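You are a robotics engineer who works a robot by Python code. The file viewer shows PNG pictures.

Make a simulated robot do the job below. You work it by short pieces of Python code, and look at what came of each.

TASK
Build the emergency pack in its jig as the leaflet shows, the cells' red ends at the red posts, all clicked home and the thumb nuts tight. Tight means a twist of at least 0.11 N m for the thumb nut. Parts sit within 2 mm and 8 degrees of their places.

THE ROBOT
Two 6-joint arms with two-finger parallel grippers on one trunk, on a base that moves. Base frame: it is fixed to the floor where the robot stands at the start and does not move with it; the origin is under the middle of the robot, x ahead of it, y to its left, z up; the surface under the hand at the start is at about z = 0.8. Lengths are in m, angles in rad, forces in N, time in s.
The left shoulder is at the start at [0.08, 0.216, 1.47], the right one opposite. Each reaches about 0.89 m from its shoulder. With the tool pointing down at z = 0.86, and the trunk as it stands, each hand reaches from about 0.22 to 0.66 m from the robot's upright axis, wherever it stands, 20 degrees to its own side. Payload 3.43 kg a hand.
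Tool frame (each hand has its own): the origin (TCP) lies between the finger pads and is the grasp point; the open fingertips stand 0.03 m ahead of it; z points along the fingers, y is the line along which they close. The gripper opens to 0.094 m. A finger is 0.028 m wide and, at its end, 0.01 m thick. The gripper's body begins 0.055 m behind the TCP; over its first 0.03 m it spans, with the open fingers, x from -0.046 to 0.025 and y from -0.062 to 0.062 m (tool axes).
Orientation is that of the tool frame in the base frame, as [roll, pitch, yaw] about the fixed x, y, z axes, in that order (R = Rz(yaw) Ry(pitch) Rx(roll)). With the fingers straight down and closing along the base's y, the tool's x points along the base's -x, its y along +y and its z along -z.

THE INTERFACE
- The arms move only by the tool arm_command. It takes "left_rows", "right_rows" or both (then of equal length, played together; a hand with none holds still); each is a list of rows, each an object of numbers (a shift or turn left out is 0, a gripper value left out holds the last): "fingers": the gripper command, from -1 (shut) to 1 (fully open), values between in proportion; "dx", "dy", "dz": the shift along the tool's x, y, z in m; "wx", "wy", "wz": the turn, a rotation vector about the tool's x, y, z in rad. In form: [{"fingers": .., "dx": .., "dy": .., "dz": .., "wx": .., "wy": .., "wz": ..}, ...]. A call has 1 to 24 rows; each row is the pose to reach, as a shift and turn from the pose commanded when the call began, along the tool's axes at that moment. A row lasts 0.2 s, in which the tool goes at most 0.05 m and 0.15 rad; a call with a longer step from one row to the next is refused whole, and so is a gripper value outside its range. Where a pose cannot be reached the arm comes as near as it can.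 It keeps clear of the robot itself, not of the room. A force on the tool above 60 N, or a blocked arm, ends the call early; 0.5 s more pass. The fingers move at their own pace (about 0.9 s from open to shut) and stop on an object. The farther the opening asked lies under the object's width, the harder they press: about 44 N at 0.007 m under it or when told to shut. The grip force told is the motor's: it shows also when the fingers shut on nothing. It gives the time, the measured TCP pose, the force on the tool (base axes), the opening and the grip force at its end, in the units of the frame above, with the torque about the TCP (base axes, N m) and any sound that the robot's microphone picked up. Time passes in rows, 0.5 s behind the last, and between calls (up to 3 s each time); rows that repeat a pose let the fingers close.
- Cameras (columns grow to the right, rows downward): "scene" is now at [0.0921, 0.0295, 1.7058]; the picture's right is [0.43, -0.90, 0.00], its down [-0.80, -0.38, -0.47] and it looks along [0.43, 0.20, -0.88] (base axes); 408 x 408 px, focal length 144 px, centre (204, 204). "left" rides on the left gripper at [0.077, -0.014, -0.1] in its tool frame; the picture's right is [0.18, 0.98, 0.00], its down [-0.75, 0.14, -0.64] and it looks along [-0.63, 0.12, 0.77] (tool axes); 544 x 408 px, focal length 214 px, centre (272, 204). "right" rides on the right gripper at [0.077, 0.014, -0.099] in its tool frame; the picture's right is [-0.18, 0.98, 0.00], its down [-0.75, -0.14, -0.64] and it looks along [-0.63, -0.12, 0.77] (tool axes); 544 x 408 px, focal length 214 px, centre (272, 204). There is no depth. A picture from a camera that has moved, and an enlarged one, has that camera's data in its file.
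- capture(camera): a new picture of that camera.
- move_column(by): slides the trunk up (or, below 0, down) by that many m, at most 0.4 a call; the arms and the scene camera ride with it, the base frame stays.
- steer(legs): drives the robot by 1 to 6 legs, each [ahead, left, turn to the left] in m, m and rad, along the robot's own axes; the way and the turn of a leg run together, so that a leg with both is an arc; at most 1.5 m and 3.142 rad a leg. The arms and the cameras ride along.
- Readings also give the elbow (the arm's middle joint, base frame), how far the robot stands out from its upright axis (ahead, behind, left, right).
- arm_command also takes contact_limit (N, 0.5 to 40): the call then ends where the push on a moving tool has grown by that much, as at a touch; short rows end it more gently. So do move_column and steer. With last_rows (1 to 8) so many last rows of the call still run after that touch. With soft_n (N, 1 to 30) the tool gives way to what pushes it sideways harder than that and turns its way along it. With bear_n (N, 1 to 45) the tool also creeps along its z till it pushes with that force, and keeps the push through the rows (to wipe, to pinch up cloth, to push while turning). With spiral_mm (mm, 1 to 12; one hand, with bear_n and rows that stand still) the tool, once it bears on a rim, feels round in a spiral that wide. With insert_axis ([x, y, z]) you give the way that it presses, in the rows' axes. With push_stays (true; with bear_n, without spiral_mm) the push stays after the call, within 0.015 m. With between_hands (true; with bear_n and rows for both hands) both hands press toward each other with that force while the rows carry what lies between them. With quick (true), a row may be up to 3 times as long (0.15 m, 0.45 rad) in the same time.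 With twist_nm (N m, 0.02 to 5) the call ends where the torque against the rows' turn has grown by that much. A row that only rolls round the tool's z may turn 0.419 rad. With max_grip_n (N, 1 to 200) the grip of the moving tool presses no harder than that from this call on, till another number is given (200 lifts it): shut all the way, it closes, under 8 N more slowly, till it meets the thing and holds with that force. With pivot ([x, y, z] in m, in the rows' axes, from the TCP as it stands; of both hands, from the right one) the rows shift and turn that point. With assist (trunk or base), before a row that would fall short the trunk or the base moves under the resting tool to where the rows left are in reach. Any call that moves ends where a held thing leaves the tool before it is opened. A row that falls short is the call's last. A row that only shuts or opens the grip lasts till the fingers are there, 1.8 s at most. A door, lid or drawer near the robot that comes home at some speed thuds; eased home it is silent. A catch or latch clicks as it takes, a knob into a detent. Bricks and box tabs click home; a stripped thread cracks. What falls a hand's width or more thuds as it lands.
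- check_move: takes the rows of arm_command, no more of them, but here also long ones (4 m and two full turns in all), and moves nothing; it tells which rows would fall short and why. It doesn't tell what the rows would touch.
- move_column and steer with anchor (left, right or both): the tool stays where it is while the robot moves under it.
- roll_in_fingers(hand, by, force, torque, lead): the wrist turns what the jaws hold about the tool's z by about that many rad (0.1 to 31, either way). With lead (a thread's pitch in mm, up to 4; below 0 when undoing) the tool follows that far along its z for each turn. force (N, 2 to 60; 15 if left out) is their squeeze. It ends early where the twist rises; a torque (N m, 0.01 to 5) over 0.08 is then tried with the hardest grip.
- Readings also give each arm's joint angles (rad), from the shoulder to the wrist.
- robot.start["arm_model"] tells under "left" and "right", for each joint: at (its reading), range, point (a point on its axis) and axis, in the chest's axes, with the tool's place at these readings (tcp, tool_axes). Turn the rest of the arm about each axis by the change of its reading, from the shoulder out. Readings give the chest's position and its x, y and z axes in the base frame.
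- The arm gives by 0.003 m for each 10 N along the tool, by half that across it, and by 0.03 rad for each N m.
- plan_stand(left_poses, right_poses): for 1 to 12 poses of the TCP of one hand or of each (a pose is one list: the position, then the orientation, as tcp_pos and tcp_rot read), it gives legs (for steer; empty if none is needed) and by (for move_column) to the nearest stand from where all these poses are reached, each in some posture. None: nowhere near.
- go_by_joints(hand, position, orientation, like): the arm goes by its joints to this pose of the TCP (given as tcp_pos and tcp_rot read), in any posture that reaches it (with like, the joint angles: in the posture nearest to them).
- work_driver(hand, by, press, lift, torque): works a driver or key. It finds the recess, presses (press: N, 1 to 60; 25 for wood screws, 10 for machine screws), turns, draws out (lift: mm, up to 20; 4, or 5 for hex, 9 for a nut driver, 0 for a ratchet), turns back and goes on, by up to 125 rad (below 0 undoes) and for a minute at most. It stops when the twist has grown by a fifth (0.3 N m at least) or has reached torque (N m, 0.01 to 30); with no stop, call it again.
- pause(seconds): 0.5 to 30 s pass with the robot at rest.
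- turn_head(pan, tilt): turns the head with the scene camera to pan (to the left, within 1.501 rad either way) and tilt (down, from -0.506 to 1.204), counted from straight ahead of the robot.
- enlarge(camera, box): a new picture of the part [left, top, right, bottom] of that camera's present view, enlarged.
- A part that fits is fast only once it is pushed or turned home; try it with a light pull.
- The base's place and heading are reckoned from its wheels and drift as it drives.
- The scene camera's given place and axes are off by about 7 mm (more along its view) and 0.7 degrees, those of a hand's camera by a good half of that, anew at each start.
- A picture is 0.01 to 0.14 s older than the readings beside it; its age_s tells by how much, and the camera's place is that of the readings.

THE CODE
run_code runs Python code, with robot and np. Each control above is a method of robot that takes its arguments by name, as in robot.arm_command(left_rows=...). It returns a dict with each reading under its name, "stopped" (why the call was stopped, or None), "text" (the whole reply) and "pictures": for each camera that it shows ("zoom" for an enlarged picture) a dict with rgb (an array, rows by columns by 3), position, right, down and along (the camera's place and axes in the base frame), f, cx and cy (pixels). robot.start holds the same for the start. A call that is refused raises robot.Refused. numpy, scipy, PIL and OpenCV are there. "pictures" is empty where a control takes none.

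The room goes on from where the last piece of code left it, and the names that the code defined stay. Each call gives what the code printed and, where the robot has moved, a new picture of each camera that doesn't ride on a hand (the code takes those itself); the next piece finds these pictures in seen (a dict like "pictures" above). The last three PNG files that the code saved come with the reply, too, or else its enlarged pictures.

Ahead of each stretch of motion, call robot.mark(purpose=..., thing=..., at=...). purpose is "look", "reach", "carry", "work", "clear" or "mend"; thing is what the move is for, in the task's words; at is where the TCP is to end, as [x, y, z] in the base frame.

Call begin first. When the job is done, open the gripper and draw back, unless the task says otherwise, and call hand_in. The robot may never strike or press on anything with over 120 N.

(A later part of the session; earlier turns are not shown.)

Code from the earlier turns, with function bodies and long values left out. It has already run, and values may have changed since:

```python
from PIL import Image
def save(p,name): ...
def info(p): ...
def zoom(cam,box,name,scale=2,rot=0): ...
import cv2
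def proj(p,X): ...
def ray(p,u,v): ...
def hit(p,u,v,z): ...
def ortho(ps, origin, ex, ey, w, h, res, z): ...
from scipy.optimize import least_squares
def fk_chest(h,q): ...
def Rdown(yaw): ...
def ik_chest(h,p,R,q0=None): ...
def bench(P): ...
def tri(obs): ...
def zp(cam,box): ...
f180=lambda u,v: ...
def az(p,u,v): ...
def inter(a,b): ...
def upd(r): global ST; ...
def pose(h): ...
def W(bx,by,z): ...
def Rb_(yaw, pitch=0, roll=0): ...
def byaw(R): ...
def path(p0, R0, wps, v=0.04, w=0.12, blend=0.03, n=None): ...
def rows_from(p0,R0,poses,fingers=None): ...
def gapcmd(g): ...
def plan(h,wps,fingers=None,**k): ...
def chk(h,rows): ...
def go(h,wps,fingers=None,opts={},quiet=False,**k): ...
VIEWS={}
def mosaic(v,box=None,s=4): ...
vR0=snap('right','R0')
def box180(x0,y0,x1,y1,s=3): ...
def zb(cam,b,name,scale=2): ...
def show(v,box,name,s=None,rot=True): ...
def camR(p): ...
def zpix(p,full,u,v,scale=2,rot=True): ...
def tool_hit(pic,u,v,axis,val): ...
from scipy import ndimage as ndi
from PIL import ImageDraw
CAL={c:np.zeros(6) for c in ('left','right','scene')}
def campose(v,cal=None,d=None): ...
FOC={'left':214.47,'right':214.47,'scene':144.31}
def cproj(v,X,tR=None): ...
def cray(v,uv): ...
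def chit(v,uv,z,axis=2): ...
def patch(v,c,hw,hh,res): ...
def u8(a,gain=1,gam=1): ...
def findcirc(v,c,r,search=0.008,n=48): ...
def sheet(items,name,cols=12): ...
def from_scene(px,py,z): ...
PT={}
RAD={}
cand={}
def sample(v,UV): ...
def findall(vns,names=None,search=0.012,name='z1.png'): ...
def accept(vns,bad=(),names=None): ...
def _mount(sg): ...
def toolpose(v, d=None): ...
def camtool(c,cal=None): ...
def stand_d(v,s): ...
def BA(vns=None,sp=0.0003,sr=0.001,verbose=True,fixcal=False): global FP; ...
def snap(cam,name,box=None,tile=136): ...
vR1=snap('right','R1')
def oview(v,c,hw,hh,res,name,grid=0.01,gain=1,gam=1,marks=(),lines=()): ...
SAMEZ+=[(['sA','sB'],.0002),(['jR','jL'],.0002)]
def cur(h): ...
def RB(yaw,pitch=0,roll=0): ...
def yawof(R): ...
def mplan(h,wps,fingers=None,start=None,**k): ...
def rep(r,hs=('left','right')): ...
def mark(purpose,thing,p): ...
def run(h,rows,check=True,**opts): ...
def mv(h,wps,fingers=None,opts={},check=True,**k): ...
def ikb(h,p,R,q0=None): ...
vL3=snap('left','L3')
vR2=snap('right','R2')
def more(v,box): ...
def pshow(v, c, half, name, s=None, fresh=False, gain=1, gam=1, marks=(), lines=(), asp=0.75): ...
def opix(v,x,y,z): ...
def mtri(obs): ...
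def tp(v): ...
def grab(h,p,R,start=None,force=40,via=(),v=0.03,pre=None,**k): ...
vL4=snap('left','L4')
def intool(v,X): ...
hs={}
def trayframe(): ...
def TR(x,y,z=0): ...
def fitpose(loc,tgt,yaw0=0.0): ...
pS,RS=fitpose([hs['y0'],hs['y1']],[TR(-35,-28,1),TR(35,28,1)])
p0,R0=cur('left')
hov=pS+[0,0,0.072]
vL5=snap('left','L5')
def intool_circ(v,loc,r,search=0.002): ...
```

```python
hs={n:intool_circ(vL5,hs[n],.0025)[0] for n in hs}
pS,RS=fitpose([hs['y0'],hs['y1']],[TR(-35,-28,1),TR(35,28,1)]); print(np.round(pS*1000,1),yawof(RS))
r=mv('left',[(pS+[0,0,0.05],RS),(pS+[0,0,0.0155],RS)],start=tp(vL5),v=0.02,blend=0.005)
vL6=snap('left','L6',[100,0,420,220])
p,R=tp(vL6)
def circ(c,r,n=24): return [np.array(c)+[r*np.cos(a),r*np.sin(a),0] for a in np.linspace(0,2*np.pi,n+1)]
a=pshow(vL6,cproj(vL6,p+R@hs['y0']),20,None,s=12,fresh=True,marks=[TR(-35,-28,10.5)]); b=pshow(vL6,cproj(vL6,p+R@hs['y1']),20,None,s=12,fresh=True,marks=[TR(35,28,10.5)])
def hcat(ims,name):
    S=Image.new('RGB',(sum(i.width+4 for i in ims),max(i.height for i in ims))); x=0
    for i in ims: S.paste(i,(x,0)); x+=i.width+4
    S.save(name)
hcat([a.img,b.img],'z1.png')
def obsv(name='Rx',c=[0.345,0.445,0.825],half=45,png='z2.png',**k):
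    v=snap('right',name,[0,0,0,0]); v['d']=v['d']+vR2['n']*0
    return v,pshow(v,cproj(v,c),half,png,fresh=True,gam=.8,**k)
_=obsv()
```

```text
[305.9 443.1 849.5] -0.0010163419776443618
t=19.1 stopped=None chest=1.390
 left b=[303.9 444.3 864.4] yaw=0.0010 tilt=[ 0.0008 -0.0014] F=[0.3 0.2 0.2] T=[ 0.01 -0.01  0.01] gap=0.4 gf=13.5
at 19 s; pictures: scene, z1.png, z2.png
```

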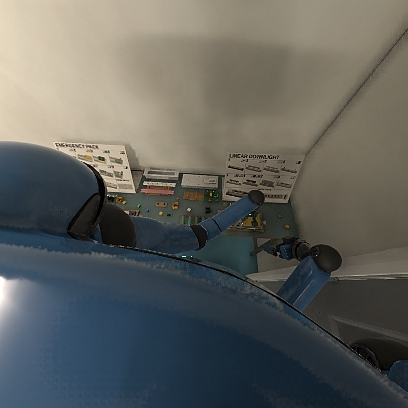

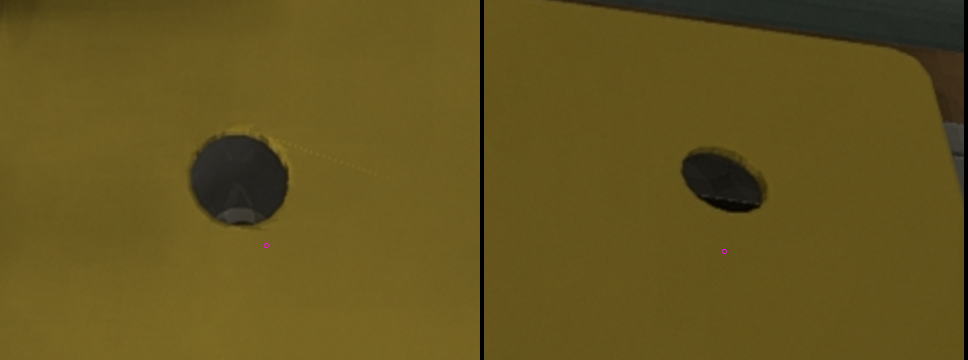

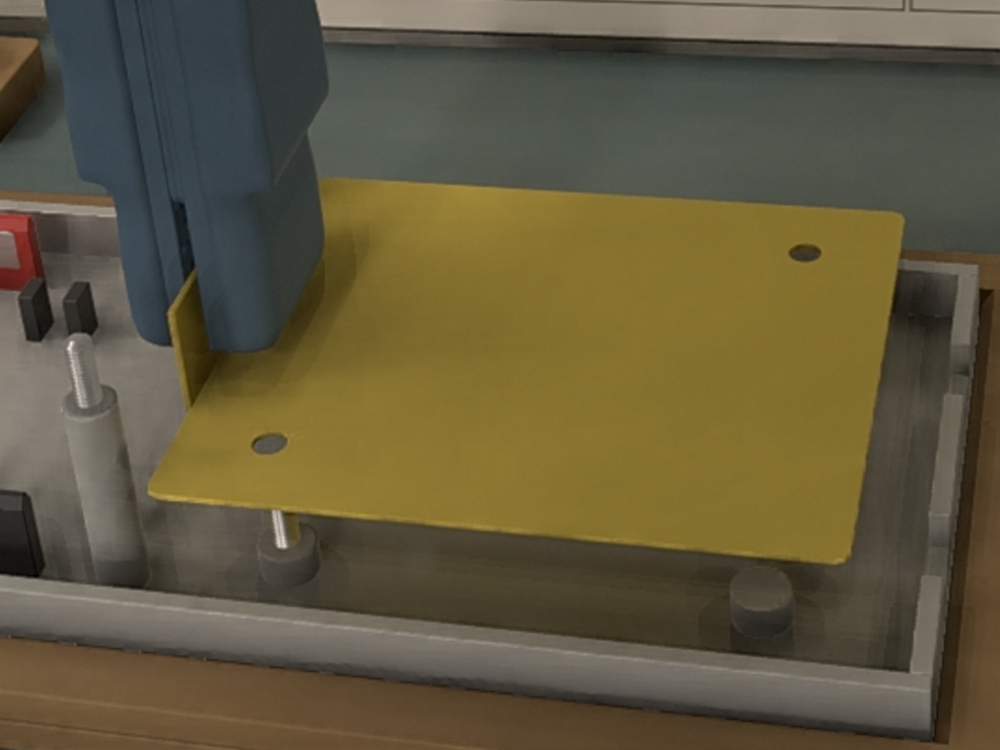

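```python
def tilegain(v,p):
    if 'g' in p: return p['g']
    f=v['full']; k=p['f']/FOC[v['cam']]; h_,w_=p['rgb'].shape[:2]
    x0=f['cx']-p['cx']/k; y0=f['cy']-p['cy']/k
    a=f['rgb'][max(0,int(round(y0))):int(round(y0+h_/k)),max(0,int(round(x0))):int(round(x0+w_/k))].reshape(-1,3).mean(0)
    b=p['rgb'].reshape(-1,3).mean(0); p['g']=(a/b).astype(np.float32); p['F']=np.ascontiguousarray(p['rgb']).astype(np.float32)*p['g'] if False else None
    return p['g']
def sample(v,UV):
    f=v['full']; F=FOC[v['cam']]; out=np.zeros(UV.shape[:-1]+(3,),np.float32); U=UV[...,0]; V=UV[...,1]
    for p in [f]+sorted(v['tiles'],key=lambda t:t['f']):
        k=1 if p is f else p['f']/F; u=(U-f['cx'])*k+p['cx']; w=(V-f['cy'])*k+p['cy']; h_,w_=p['rgb'].shape[:2]
        m=(u>=1.5)&(u<=w_-1.5)&(w>=1.5)&(w<=h_-1.5)
        if not m.any(): continue
        im=cv2.remap(np.ascontiguousarray(p['rgb']).astype(np.uint8),(u-.5).astype(np.float32),(w-.5).astype(np.float32),cv2.INTER_CUBIC)
        out[m]=im[m]*(1 if p is f else tilegain(v,p))
    return np.clip(out,0,255)
def segs(P0,P1,step=0.003):
    P0=np.array(P0,float);P1=np.array(P1,float); L=np.linalg.norm(P1-P0); n=max(2,int(L/step)); t=(np.arange(n)+.5)/n
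    return P0+t[:,None]*(P1-P0),np.tile((P1-P0)/L,(n,1))
def arcs(c,r,a0=0,a1=2*np.pi,n=24):
    a=a0+(np.arange(n)+.5)/n*(a1-a0); return np.array(c)+r*np.c_[np.cos(a),np.sin(a),0*a],np.c_[-np.sin(a),np.cos(a),0*a]
def catm(L): return np.concatenate([a[0] for a in L]),np.concatenate([a[1] for a in L])
def edges(v,P,T,w,tR=None,along=0.0005):
    tR=campose(v) if tR is None else tR
    uv=cproj(v,P,tR); t2=cproj(v,P+T*along,tR)-uv; tn=t2/np.linalg.norm(t2,axis=1,keepdims=True); nn=np.c_[-tn[:,1],tn[:,0]]
    z=(P-tR[0])@tR[1][:,2]; sc=FOC[v['cam']]/np.maximum(z,.01)
    W_=np.maximum(w*sc,0.45); s=np.linspace(-1.3,1.3,53)
    G=uv[:,None,:]+nn[:,None,:]*(s[None,:]*W_[:,None])[...,None]
    pr=np.mean([sample(v,G+t2[:,None,:]*k) for k in (-1,-.5,0,.5,1)],0)
    pr=ndi.gaussian_filter1d(np.sqrt(pr+10),1.2,axis=1); g=np.linalg.norm(np.gradient(pr,axis=1),axis=2)/(W_[:,None]*.05)
    j=(g*np.exp(-.5*(s/0.9)**2)*(np.abs(s)<=1.05)).argmax(1); I=np.arange(len(P))
    for _ in range(3):
        j=np.clip(j,1,51); j=j+(g[I,j+1]>g[I,j]).astype(int)*(g[I,j+1]>g[I,j-1])-(g[I,j-1]>g[I,j]).astype(int)*(g[I,j-1]>=g[I,j+1])
    j=np.clip(j,1,51); a,b,c=g[I,j-1],g[I,j],g[I,j+1]; off=np.clip(.5*(a-c)/np.minimum(a-2*b+c,-1e-9),-1,1)
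    e=(s[j]+off*.05)*W_; ok=(z>.02)&(uv[:,0]>2)&(uv[:,0]<v['full']['rgb'].shape[1]-2)&(uv[:,1]>2)&(uv[:,1]<406)&(b>0.6)&(np.abs(s[j])<1.15)
    if 'mask' in v: ok&=~v['mask'](uv)
    return uv+nn*e[:,None],nn,sc,ok
def handmask(v):
    # outline of fingers and body in the picture
    t,R=camtool(v['cam']); g=v.get('gap',.094)/2; M=np.zeros((408*2,544*2),np.uint8)
    def hull(xs,ys,zs):
        Y=(np.array([[x,y,z] for x in xs for y in ys for z in zs])-t)@R; uv=np.array([272,204])+214.47*Y[:,:2]/Y[:,2:]
        cv2.fillConvexPoly(M,cv2.convexHull((uv*2).astype(np.int32)),1)
    for s in (1,-1):
        hull((-.015,.015),(s*(g-.002),s*(g+.0115)),(-.06,.031)); hull((-.015,.015),(s*g,s*(g+.018)),(-.06,.006)); hull((-.02,.02),(s*g,s*(g+.022)),(-.06,-.042))
    hull((-.046,.025),(-.062,.062),(-.08,-.053))
    v['M']=M; v['mask']=lambda uv:M[np.clip((uv[:,1]*2).astype(int),0,815),np.clip((uv[:,0]*2).astype(int),0,1087)]>0
def addmask(v,pts):
    cv2.fillConvexPoly(v['M'],cv2.convexHull((cproj(v,np.array(pts))*2).astype(np.int32)),1)
for v in VIEWS.values():
    if v['cam']!='scene': handmask(v)
def fitmodel(views,model,x0,sig,ws=(0.0012,0.0007,0.0004),verbose=True):
    # model(x)->(P,T); cameras fixed
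    x0=np.array(x0,float); x=x0.copy(); sig=np.array(sig,float)
    for w in ws:
        P,T=model(x); E=[edges(v,P,T,w) for v in views]
        def res(y):
            P,_=model(y); r=np.concatenate([(((cproj(v,P)-e[0])*e[1]).sum(1)/e[2])[e[3]] for v,e in zip(views,E)])/(w/4)
            return np.r_[np.sign(r)*np.sqrt(np.log1p(r*r)),(y-x0)/sig]
        s=least_squares(res,x,x_scale=sig); x=s.x
    r=[(((cproj(v,model(x)[0])-e[0])*e[1]).sum(1)/e[2])[e[3]]*1000 for v,e in zip(views,E)]
    if verbose: print('fit',np.round(x,3).tolist(),[(v['name'],len(a),'%.2f'%np.median(np.abs(a))) for v,a in zip(views,r) if len(a)])
    return x
def traymodel(x):
    yf,yb,xl,xr,zr,tw,jf,jb,jl,jr,zj=x; L=[]
    for y in (yf,yf+tw,yb,yb-tw): L.append(segs(TR(xl+4,y,zr),TR(xr-4,y,zr),.004))
    for xx in (xl,xl+tw): L.append(segs(TR(xx,-42,zr),TR(xx,42,zr),.003))
    for xx in (xr,xr-tw):
        for a,b in ((-43,-28),(-12,12),(28,43)): L.append(segs(TR(xx,a,zr),TR(xx,b,zr),.0025) if False else (np.array([TR(xx,y,zr) for y in np.linspace(a,b,6)]),np.tile([0,1.,0],(6,1))))
    for y in (jf,jb): L.append(segs(TR(-193,y,zj),TR(65,y,zj),.004))
    for xx in (jl,jr): L.append(segs(TR(xx,-56,zj),TR(xx,56,zj),.003))
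    return catm(L)
_tm=traymodel
def traymodel(x):
    yf,yb,xl,xr,zr,tw,jf,jb,jl,jr,zj=x; L=[]
    for y in (yf,yf+tw,yb,yb-tw): L.append(segs(TR(-180,y,zr),TR(55,y,zr),.004))
    for xx in (xl,xl+tw): L.append(segs(TR(xx,-42.5,zr),TR(xx,42.5,zr),.003))
    for xx in (xr,xr-tw):
        for a,b in ((-43,-28),(-12,12),(28,43)): L.append(segs(TR(xx,a,zr),TR(xx,b,zr),.0026))
    for y in (jf,jb): L.append(segs(TR(-193,y,zj),TR(65,y,zj),.004))
    for xx in (jl,jr): L.append(segs(TR(xx,-56,zj),TR(xx,56,zj),.003))
    return catm(L)
p,R=tp(vL5); addmask(vL5,[p+R@[x,y,.0344] for x in(-42,42) and (-.042,.043) for y in (.002,-.101)])
XT=fitmodel([vR0,vR1,vR2,vL5],traymodel,[-47.5,47.5,-185,59.5,4.3,3,-59.5,59.5,-197,71,1],[2]*11,ws=(.002,.001,.0006,.0004))
def dots(v,P,box,s,name,gam=.8):
    I=Image.fromarray(u8(mosaic(v,box,s).astype(float),1,gam)); D=ImageDraw.Draw(I); uv=cproj(v,P)
    if 'mask' in v: uv=uv[~v['mask'](uv)]
    for a in (uv-box[:2])*s: D.ellipse([a[0]-1,a[1]-1,a[0]+1,a[1]+1],fill=(255,0,255))
    if v['cam']!='scene': I=I.rotate(180)
    I.save(name)
dots(vL5,traymodel(XT)[0],[110,10,460,210],4,'z1.png')
```

```text
fit [-48.043, 48.297, -186.064, 60.219, 3.843, 3.061, -60.52, 60.813, -198.611, 72.825, -2.67] [('R0', 499, '0.04'), ('R1', 362, '0.04'), ('R2', 359, '0.07'), ('L5', 356, '0.08')]
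at 19 s; pictures: z1.png
```

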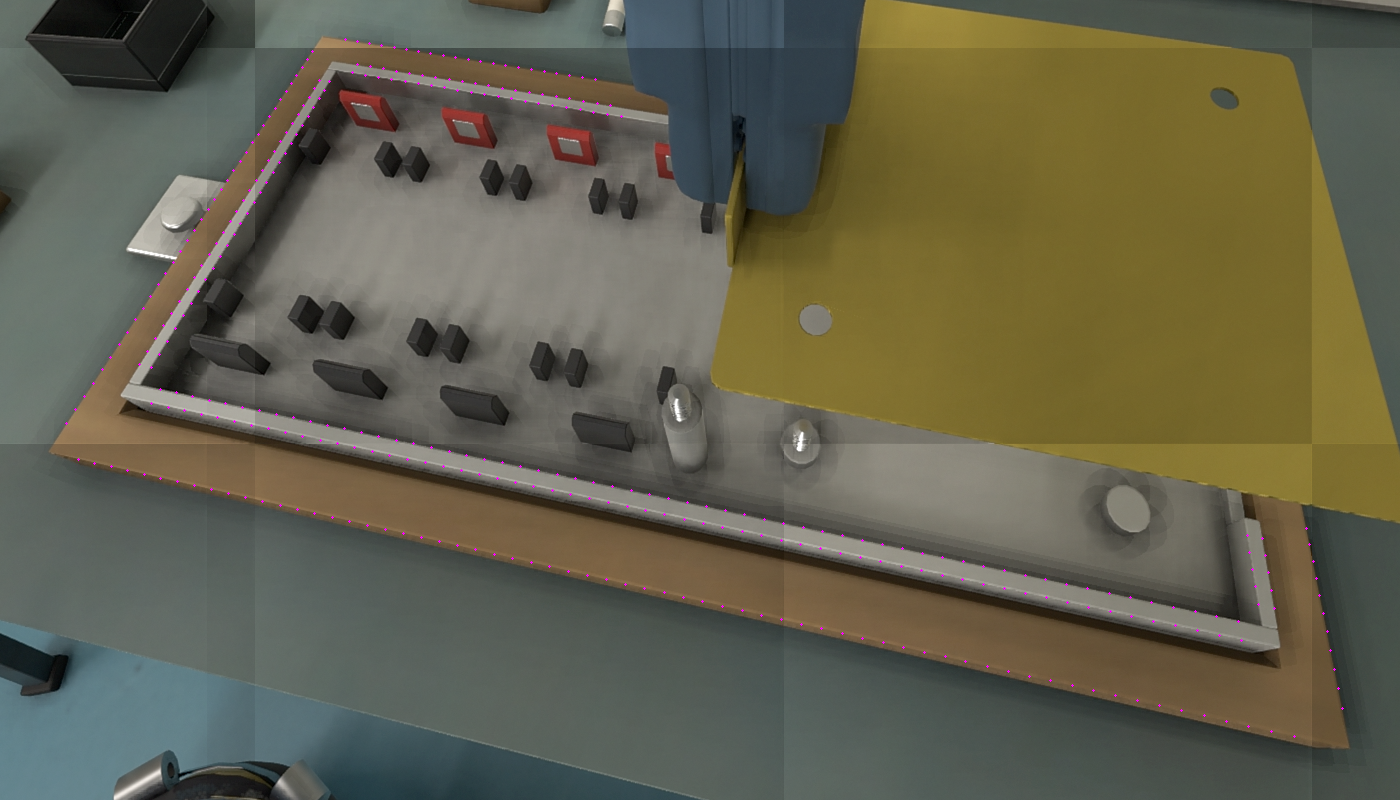

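```python
_TF=trayframe()
def trayframe(): return _TF
MT=traymodel(XT)
def locate(v,M,search=0.003,ws=(0.0009,0.0005,0.0003),verbose=True,sp=0.001,sr=0.002):
    P,T=M; d0=v['d'].copy(); tR=campose(v,None,d0); z=(P-tR[0])@tR[1][:,2]; uv=cproj(v,P,tR); H,Wd=v['full']['rgb'].shape[:2]
    ok=(z>.03)&(uv[:,0]>3)&(uv[:,0]<Wd-3)&(uv[:,1]>3)&(uv[:,1]<H-3)
    if 'mask' in v: ok&=~v['mask'](uv)
    P=P[ok];T=T[ok]; uv=uv[ok]; z=z[ok]; sc=FOC[v['cam']]/z
    # coarse: gradient profiles across each edge, best common shift
    t2=cproj(v,P+T*.0005,tR)-uv; tn=t2/np.linalg.norm(t2,axis=1,keepdims=True); nn=np.c_[-tn[:,1],tn[:,0]]
    s=np.linspace(-2*search,2*search,121); G=uv[:,None,:]+nn[:,None,:]*(s[None,:]*sc[:,None])[...,None]
    pr=np.sqrt(np.mean([sample(v,G+t2[:,None,:]*k) for k in (-1,0,1)],0)+10); g=np.linalg.norm(np.gradient(ndi.gaussian_filter1d(pr,1.5,axis=1),axis=1),axis=2)
    g=ndi.gaussian_filter1d(np.minimum(g,0.25),2,axis=1)
    J=np.stack([((cproj(v,P-np.eye(3)[k]*1e-4,tR)-uv)*nn).sum(1)/sc/1e-4 for k in range(3)],1)
    a=np.linspace(-search,search,21); Dg=np.array(np.meshgrid(a,a,a)).reshape(3,-1).T
    idx=np.clip(np.round((Dg@J.T+2*search)/(s[1]-s[0])).astype(int),0,120); S=g[np.arange(len(P))[None,:],idx].mean(1)*np.exp(-.5*(Dg**2).sum(1)/(2.5*search)**2)
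    x=np.r_[Dg[S.argmax()],0,0,0]; sig=np.r_[[sp*2]*3,[sr]*3]
    for w in ws:
        e=edges(v,P,T,w,campose(v,None,d0+x))
        def rr(y): return (((cproj(v,P,campose(v,None,d0+y))-e[0])*e[1]).sum(1)/e[2])[e[3]]
        def res(y):
            r=rr(y)/(w/4); return np.r_[np.sign(r)*np.sqrt(np.log1p(r*r))*.5,y/sig]
        x=least_squares(res,x,x_scale=sig).x
    r=np.abs(rr(x))*1000; v['d']=d0+x; v['located']=True
    if verbose:
        o=' tcp %s yaw %.4f tilt %s'%(np.round(tp(v)[0]*1000,2),yawof(tp(v)[1]),np.round(tp(v)[1][:2,2],4)) if v['cam']!='scene' else ''
        print('locate',v['name'],np.round(x*1000,1),'n %d/%d med %.2f in.15 %.2f'%(len(r),len(P),np.median(r),(r<.15).sum()/len(P))+o)
    return x
def lsnap(name,cam='left',box=None,M=None,held=None,**k):
    v=snap(cam,name,box); handmask(v)
    if held is not None:
        p,R=tp(v); addmask(v,[p+R@np.array(a) for a in held])
    if M is not None: locate(v,M,**k)
    return v
SHEET=[[x,y,.0344] for x in (-.042,.043) for y in (.002,-.101)]
vL6=lsnap('L6',M=MT,held=SHEET)
for n in hs:
    l,o=intool_circ(vL6,hs[n],.0025); print(n,np.round(l*1000,2),np.round(hs[n]*1000,2),np.round(o['X']*1000,1))
print(np.round(TR(-35,-28)*1000,1),np.round(TR(35,28)*1000,1))
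```

```text
locate L6 [ 2.1 -0.5  1.2  0.8  2.4 -0.2] n 392/397 med 0.04 in.15 0.91 tcp [305.77 443.86 865.62] yaw 0.0009 tilt [-0.0017 -0.0007]
y0 [ 28.44 -14.69  34.43] [ 28.45 -14.73  34.43] [320.4 415.4 831.2]
y1 [-27.33 -84.74  34.11] [-27.39 -84.79  34.11] [390.4 471.2 831.4]
[320.6 414.6 814.2] [390.8 470.4 814.2]
at 19 s; pictures: 325_zoom.png, 326_zoom.png, 327_zoom.png
```

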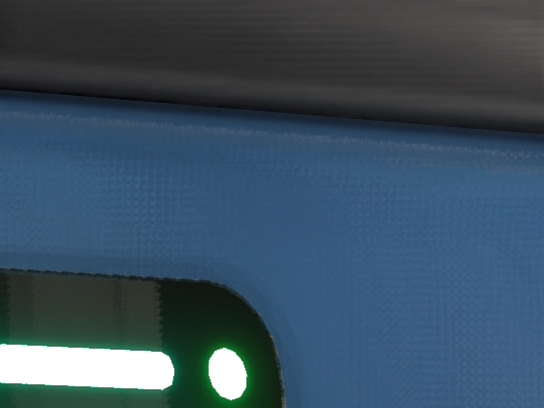

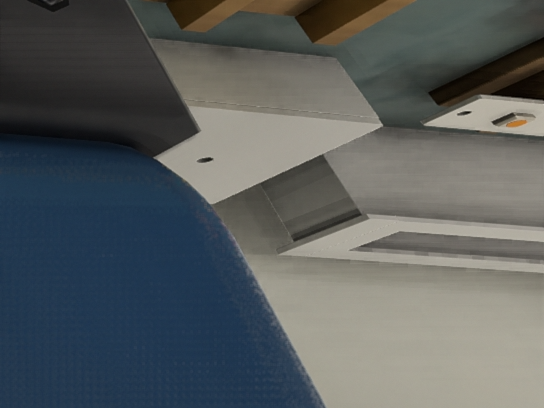

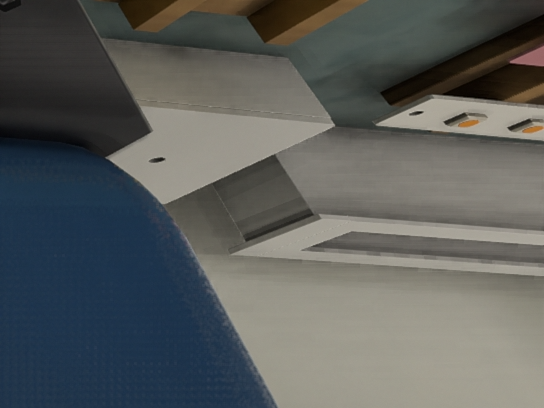

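```python
def tiny(): Image.new('RGB',(8,8)).save('t.png')
def line(h,start,pts,R=None,fingers=None):
    p0,R0=start; return rows_from(p0,R0,[(np.array(p),R0 if R is None else R) for p in pts],fingers)
def lower(h,start,p,R,first=0.001,step=0.004,over=0.0008,limit=4,**o):
    p0,R0=start; z1=p0[2]-first; zs=np.linspace(z1,p[2]-over,max(2,int(np.ceil((z1-p[2]+over)/step))+1))
    return run(h,line(h,start,[[p[0],p[1],z] for z in zs],R),contact_limit=limit,**o)
pS,RS=fitpose([hs['y0'],hs['y1']],[TR(-35,-28,1),TR(35,28,1)])
r=lower('left',tp(vL6),pS,RS)
vL7=lsnap('L7',M=MT,held=SHEET)
for n in hs:
    l,o=intool_circ(vL7,hs[n],.0025); print(n,np.round(l*1000,2),np.round(hs[n]*1000,2),np.round(o['X']*1000,1))
_=obsv()
```

```text
t=20.4 stopped=None chest=1.390
 left b=[305.4 442.7 849.1] yaw=0.0000 tilt=[ 0.0012 -0.0014] F=[-0.3  0.7  1.4] T=[-0.03  0.01  0.01] gap=0.4 gf=13.0
locate L7 [ 1.5 -0.  -0.   2.1  0.5  0.8] n 472/473 med 0.05 in.15 0.88 tcp [306.78 442.87 849.2 ] yaw 0.0008 tilt [0.0007 0.0007]
y0 [ 27.44 -14.1   34.43] [ 28.45 -14.73  34.43] [320.9 415.5 814.8]
y1 [-28.27 -84.83  34.11] [-27.39 -84.79  34.11] [391.6 471.2 815.2]
at 20 s; pictures: scene, z2.png
```

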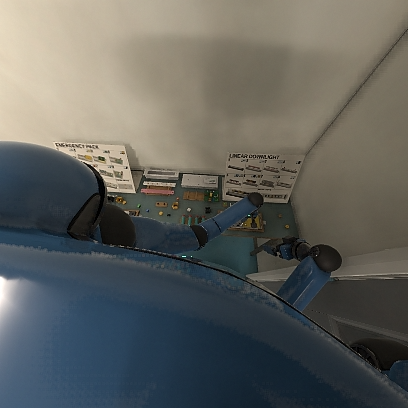

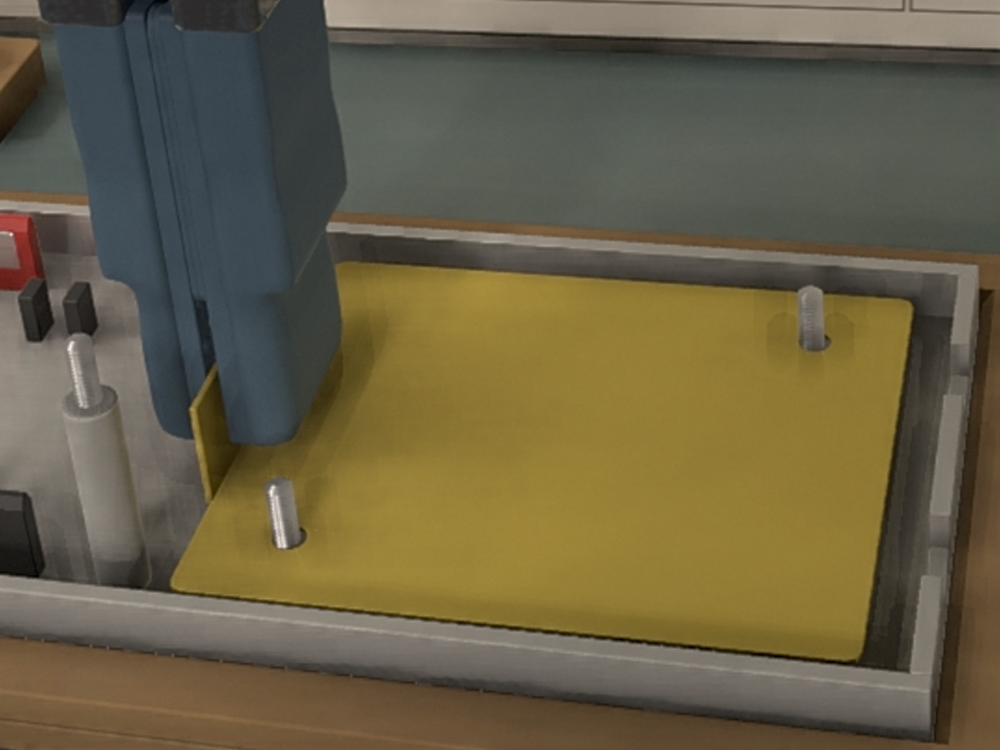

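```python
cB=(PT['b0']+PT['b1'])/2; print(np.round(cB*1000,1),np.round(PT['b1']-PT['b0'],4),np.round(PT['cap']*1000,1))
_=oview(vR0,cB,0.055,0.045,0.0001,'z1.png',gain=1.4)
_=oview(vR1,cB,0.055,0.045,0.0001,'z2.png',gain=1.4)
_=oview(vL3,cB,0.055,0.045,0.0001,'z3.png',gain=1.4)
```

```text
[113.  598.5 818.1] [0.0702 0.0558 0.0002] [125.1 627.5 830.6]
z1.png R0 x0=58.0 y0=643.5 mm, 0.100 mm/px, z=818.1 cam [ 114.5  463.8 1160.7]
z2.png R1 x0=58.0 y0=643.5 mm, 0.100 mm/px, z=818.1 cam [ 205.2  464.4 1080.9]
z3.png L3 x0=58.0 y0=643.5 mm, 0.100 mm/px, z=818.1 cam [ -52.3  516.9 1023.3]
at 20 s; pictures: z1.png, z2.png, z3.png
```

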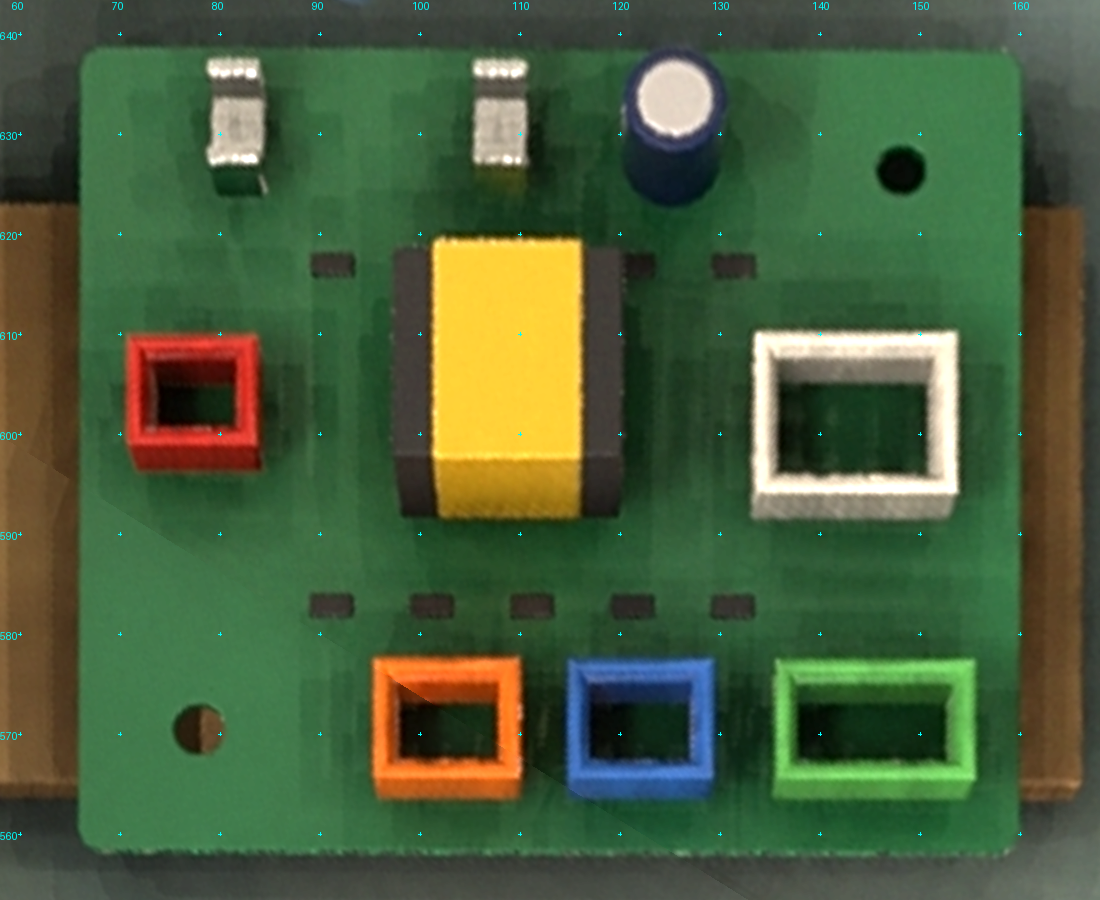

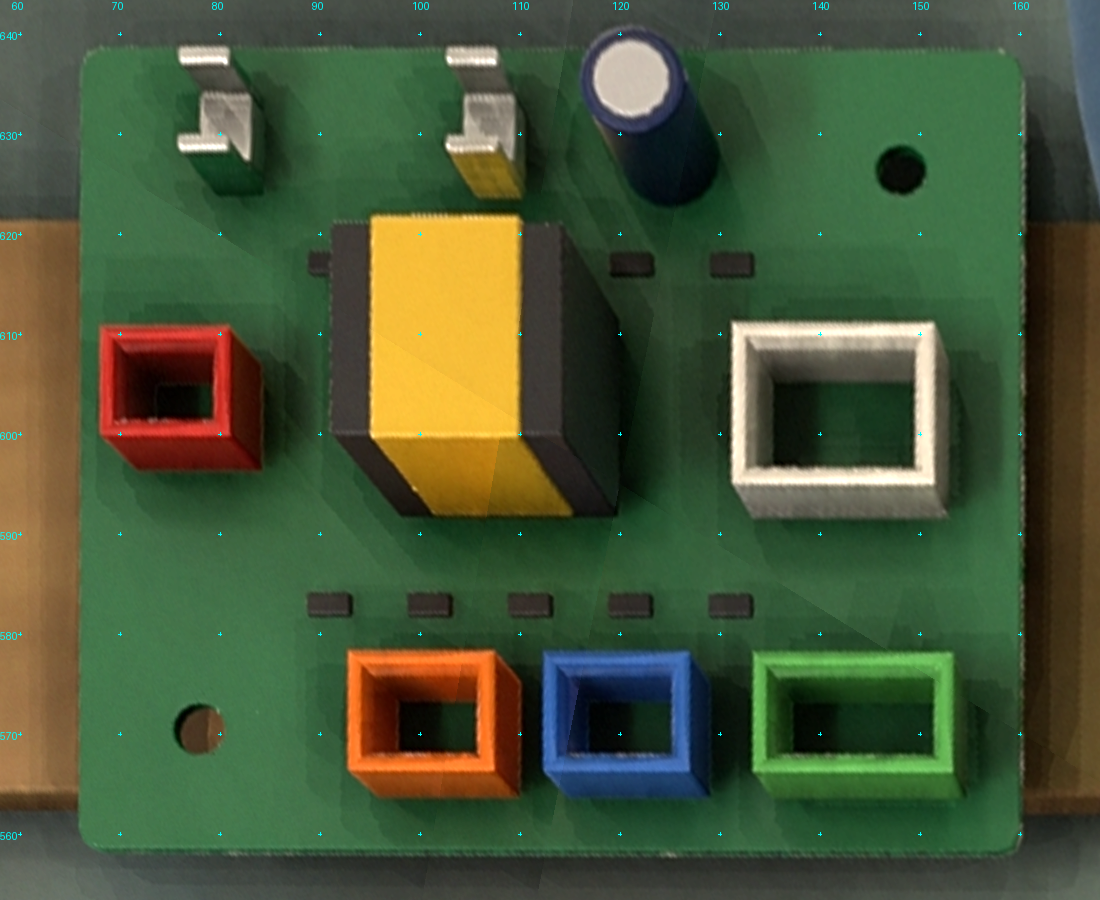

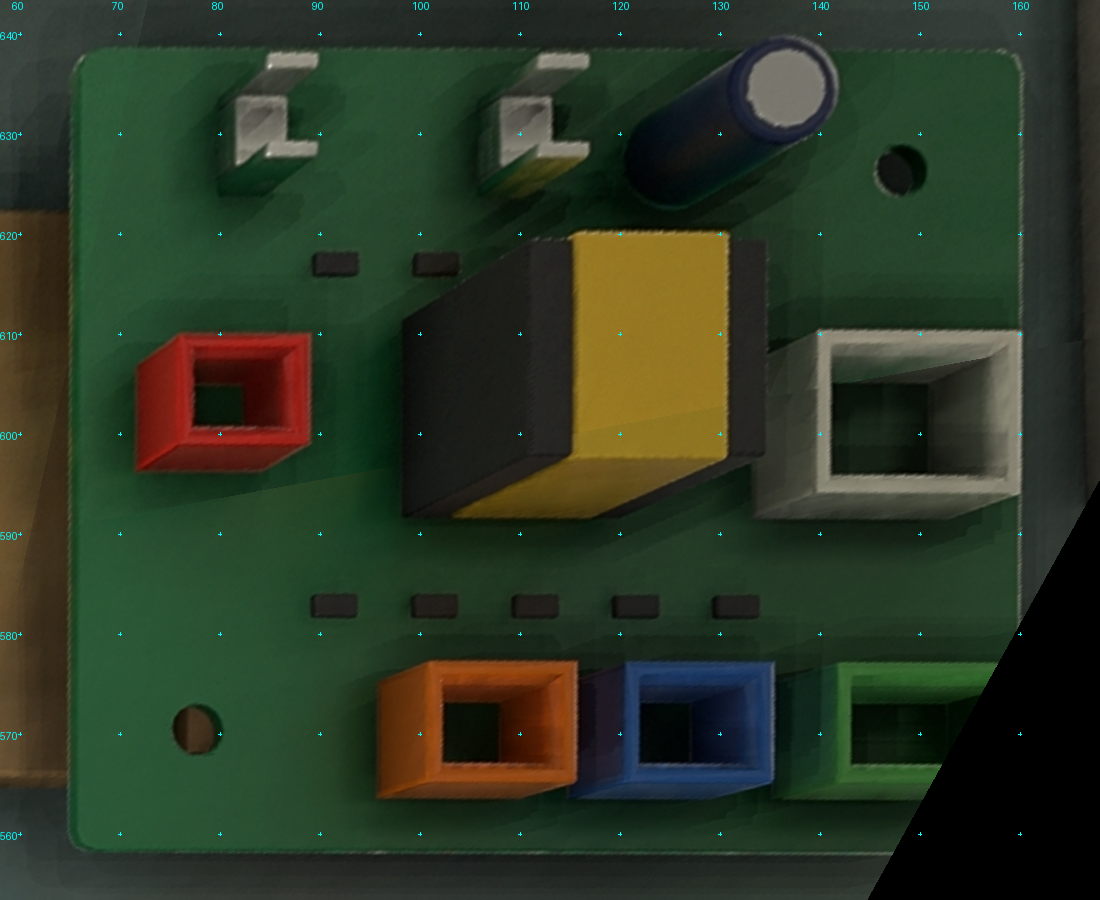

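```python
def release(h,start,gap,wps,gap2=None,**k):
    # open where it is, then leave along wps
    rows=mplan(h,wps,start=start,**k)
    if gap2 is not None and len(rows)>3: rows[3]['fingers']=gapcmd(gap2)
    return run(h,[dict(fingers=gapcmd(gap))]+rows)
p0,R0=tp(vL7)
gB=np.array([0.109,0.6017,0.8565])
mark('reach','circuit board',gB)
r=release('left',(p0,R0),0.009,[(p0+[0,0,0.065],R0),(gB+[0,0,0.055],RB(-0.003)),(gB+[0,0,0.03],RB(-0.003))],gap2=0.031,blend=0.02)
vL8=lsnap('L8')
findall(('L8',),[n for n in RAD if n not in('st0','sA','sB','jR','jL')],search=0.003,name='z2.png')
show(vL8,[100,0,440,255],'z1.png',3.2)
```

```text
t=23.8 stopped=None chest=1.390
 left b=[109.2 602.4 885.7] yaw=-0.0093 tilt=[-0.0002 -0.0022] F=[ 0.6  0.3 -0.5] T=[-0.03  0.03  0.02] gap=30.7 gf=0.1
z1.png L8 [100, 0, 440, 255] s=3.200 (1088, 816)
at 24 s; pictures: scene, z2.png, z1.png
```

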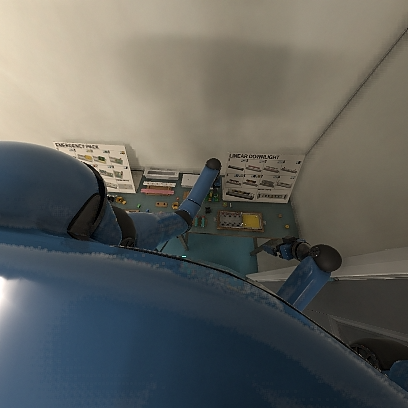

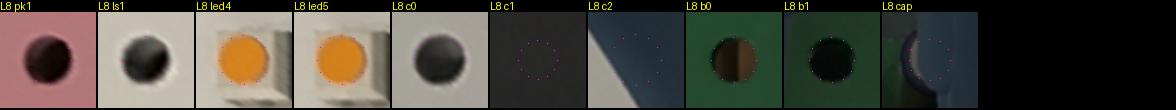

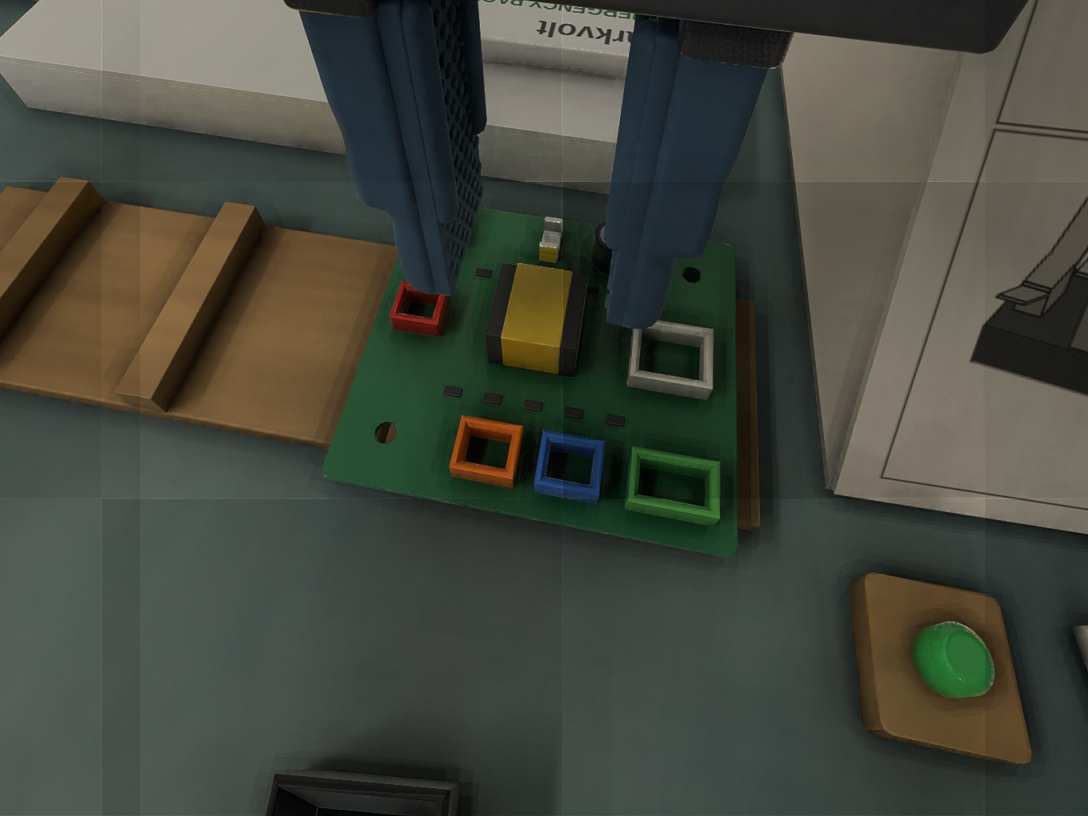

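```python
def pnp(v,names,verbose=True):
    d0=v['d'].copy(); P=np.array([PT[n] for n in names]); U=np.array([cand[v['name'],n]['uv'] for n in names]); sig=np.r_[[.0015]*3,[.002]*3]
    def res(x):
        r=((cproj(v,P,campose(v,None,d0+x))-U)/0.12).ravel(); return np.r_[r/np.sqrt(1+np.abs(r)/2),x/sig]
    x=least_squares(res,np.zeros(6),x_scale=sig).x; v['d']=d0+x
    if verbose: print('pnp',v['name'],np.round(x*1000,1),np.round(np.linalg.norm(cproj(v,P)-U,axis=1),2),'tcp',np.round(tp(v)[0]*1000,2),'yaw %.4f'%yawof(tp(v)[1]),np.round(tp(v)[1][:2,2],4))
pnp(vL8,['pk1','ls1','led4','led5','c0','b0','b1'])
dB=PT['b1']-PT['b0']; aB=np.arctan2(dB[1],dB[0])-np.arctan2(56,70)
def frame(c,a):
    c=np.array(c,float); return lambda x,y,z=0: c+np.array([x*np.cos(a)-y*np.sin(a),x*np.sin(a)+y*np.cos(a),z])/1000
BF=frame(cB,aB)
def rect(F,cx,cy,a,b,z,n=6,m=1.0,sides='fblr'):
    L=[]; t=(np.arange(n)+.5)/n*2-1
    def add(pts):
        pts=np.array(pts); d=pts[-1]-pts[0]; L.append((pts,np.tile(d/np.linalg.norm(d),(len(pts),1))))
    if 'f' in sides: add([F(cx+s*(a-m),cy-b,z) for s in t])
    if 'b' in sides: add([F(cx+s*(a-m),cy+b,z) for s in t])
    if 'l' in sides: add([F(cx-a,cy+s*(b-m),z) for s in t])
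    if 'r' in sides: add([F(cx+a,cy+s*(b-m),z) for s in t])
    return catm(L)
VB=[vR0,vR1,vL3,vL8]; SOCK={}
for n,x0 in dict(red=[-35,3,6.4,5.3,7],white=[30,1,10,7.8,7],orange=[-10,-29.2,7.2,5.8,7],blue=[9,-29.2,7.2,5.8,7],green=[32,-29.2,9.8,5.8,7],trafo=[-4,3.2,7.2,10.2,16.3]).items():
    print(n,end=' '); SOCK[n]=fitmodel(VB,lambda x:rect(BF,*x),x0,[1]*5,ws=(.0006,.0004,.0003))
XB=fitmodel(VB,lambda x:rect(BF,*x,n=20,m=3),[0,0,47,40,0],[1]*5,ws=(.0006,.0004))
a=oview(vL8,BF(9,-29,7),0.036,0.012,0.00005,'z1.png',grid=0.005,gain=1.6)
a=oview(vL8,BF(0,2,7),0.045,0.012,0.00006,'z2.png',grid=0.005,gain=1.6)
```

```text
pnp L8 [ 0.1  0.2 -0.1 -0.9 -0.5 -0.5] [0.05 0.06 0.05 0.05 0.01 0.04 0.03] tcp [109.37 602.47 885.59] yaw -0.0098 [ 0.0002 -0.003 ]
red fit [-35.12, 3.122, 6.427, 5.433, 6.921] [('R0', 24, '0.08'), ('R1', 24, '0.02'), ('L3', 24, '0.06'), ('L8', 14, '0.01')]
white fit [30.034, 1.035, 9.901, 7.899, 7.019] [('R0', 24, '0.08'), ('R1', 24, '0.01'), ('L3', 24, '0.02'), ('L8', 20, '0.03')]
orange fit [-10.004, -28.99, 7.166, 5.869, 6.957] [('R0', 24, '0.06'), ('R1', 24, '0.02'), ('L3', 24, '0.04'), ('L8', 24, '0.02')]
blue fit [8.991, -29.012, 7.179, 5.831, 6.971] [('R0', 24, '0.05'), ('R1', 24, '0.02'), ('L3', 24, '0.03'), ('L8', 24, '0.02')]
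green fit [32.026, -29.019, 9.77, 5.847, 7.0] [('R0', 24, '0.05'), ('R1', 24, '0.02'), ('L3', 13, '0.01'), ('L8', 24, '0.02')]
trafo fit [-4.011, 3.169, 7.091, 10.449, 16.449] [('R0', 24, '0.04'), ('R1', 24, '0.04'), ('L3', 24, '0.04'), ('L8', 24, '0.04')]
fit [-0.001, 0.088, 47.063, 40.19, -0.166] [('R0', 74, '0.06'), ('R1', 80, '0.15'), ('L3', 72, '0.06'), ('L8', 61, '0.12')]
z1.png L8 x0=85.9 y0=581.5 mm, 0.050 mm/px, z=825.1 cam [122.2 522.1 984.1]
z2.png L8 x0=68.0 y0=612.5 mm, 0.060 mm/px, z=825.1 cam [122.2 522.1 984.1]
at 24 s; pictures: z1.png, z2.png
```

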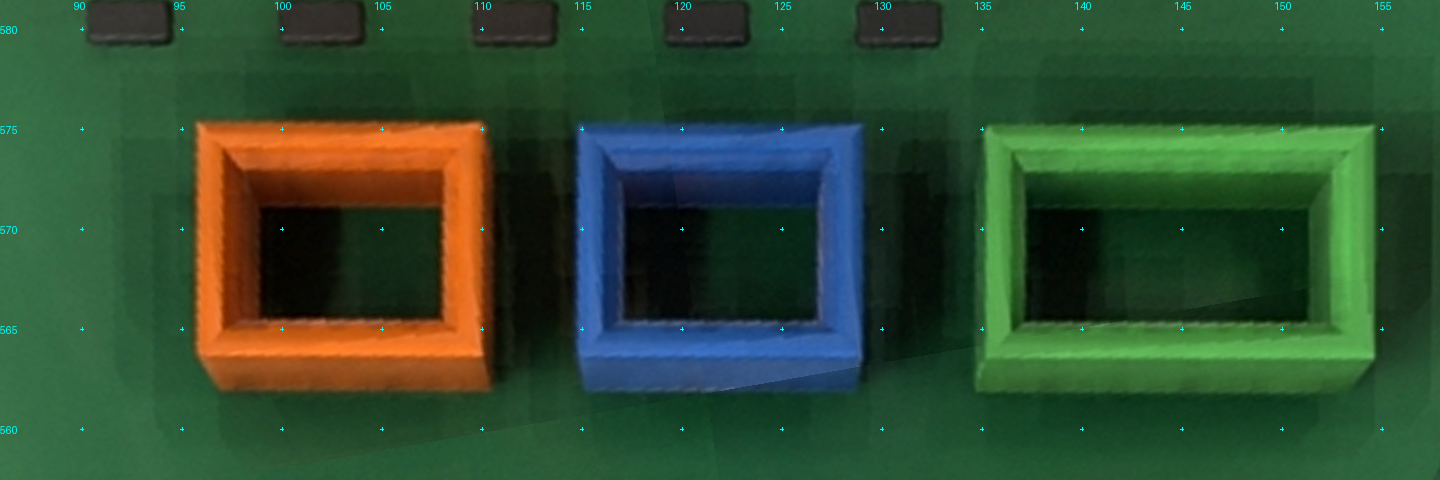

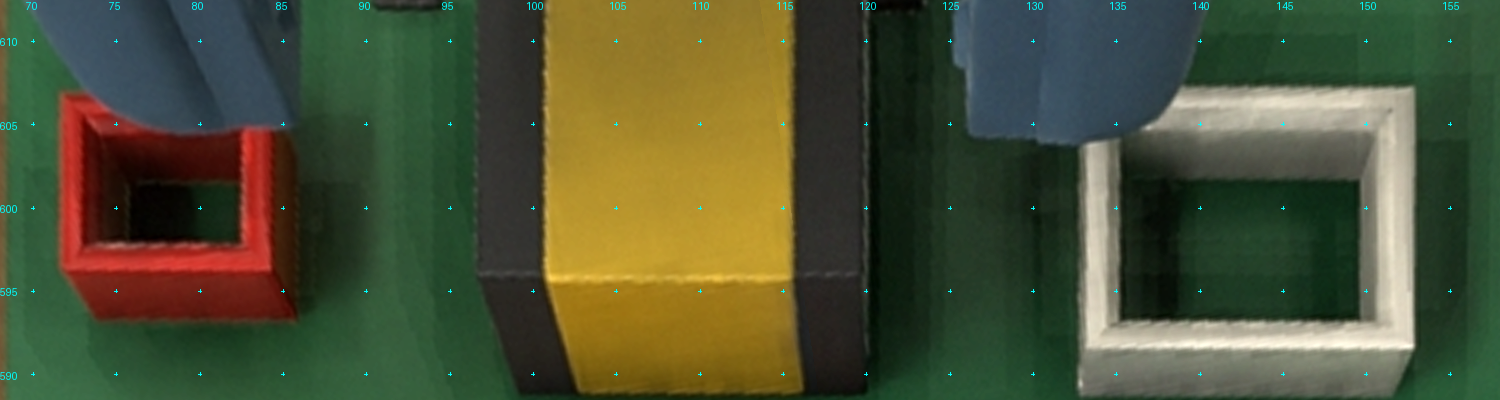

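```python
gB=BF(-4,3.2,8.2+30)
r=grab('left',gB,RB(aB),start=tp(vL8),force=40,v=0.02)
vL9=lsnap('L9')
def boardmodel(F,names=('red','white','orange','blue','green'),outline=True):
    L=[rect(F,*SOCK[n]) for n in names]
    if outline: L.append(rect(F,*XB,n=16,m=3))
    return catm(L)
findall(('L9',),['pk1','ls1','led4','led5','c0','b0','b1'],search=0.003,name='z2.png')
show(vL9,[100,0,440,255],'z1.png',3.2)
locate(vL9,boardmodel(BF))
hb={n:intool(vL9,PT[n]) for n in ('b0','b1')}; print({n:np.round(a*1000,2) for n,a in hb.items()})
```

```text
t=25.3 stopped=None chest=1.390
 left b=[109.5 602.2 855.7] yaw=-0.0007 tilt=[-0.0014  0.0078] F=[ 0.3 -0.2 -0.9] T=[-0.   -0.01 -0.01] gap=20.7 gf=44.1
z1.png L9 [100, 0, 440, 255] s=3.200 (1088, 816)
locate L9 [-0.4  0.2  0.6 -0.2 -0.6 -0. ] n 145/148 med 0.03 in.15 0.90 tcp [109.12 602.35 856.33] yaw -0.0007 tilt [-0.0008  0.0076]
{'b0': array([32.09, 31.21, 38.14]), 'b1': array([-23.79, -39.  ,  38.31])}
at 25 s; pictures: scene, z2.png, z1.png
```

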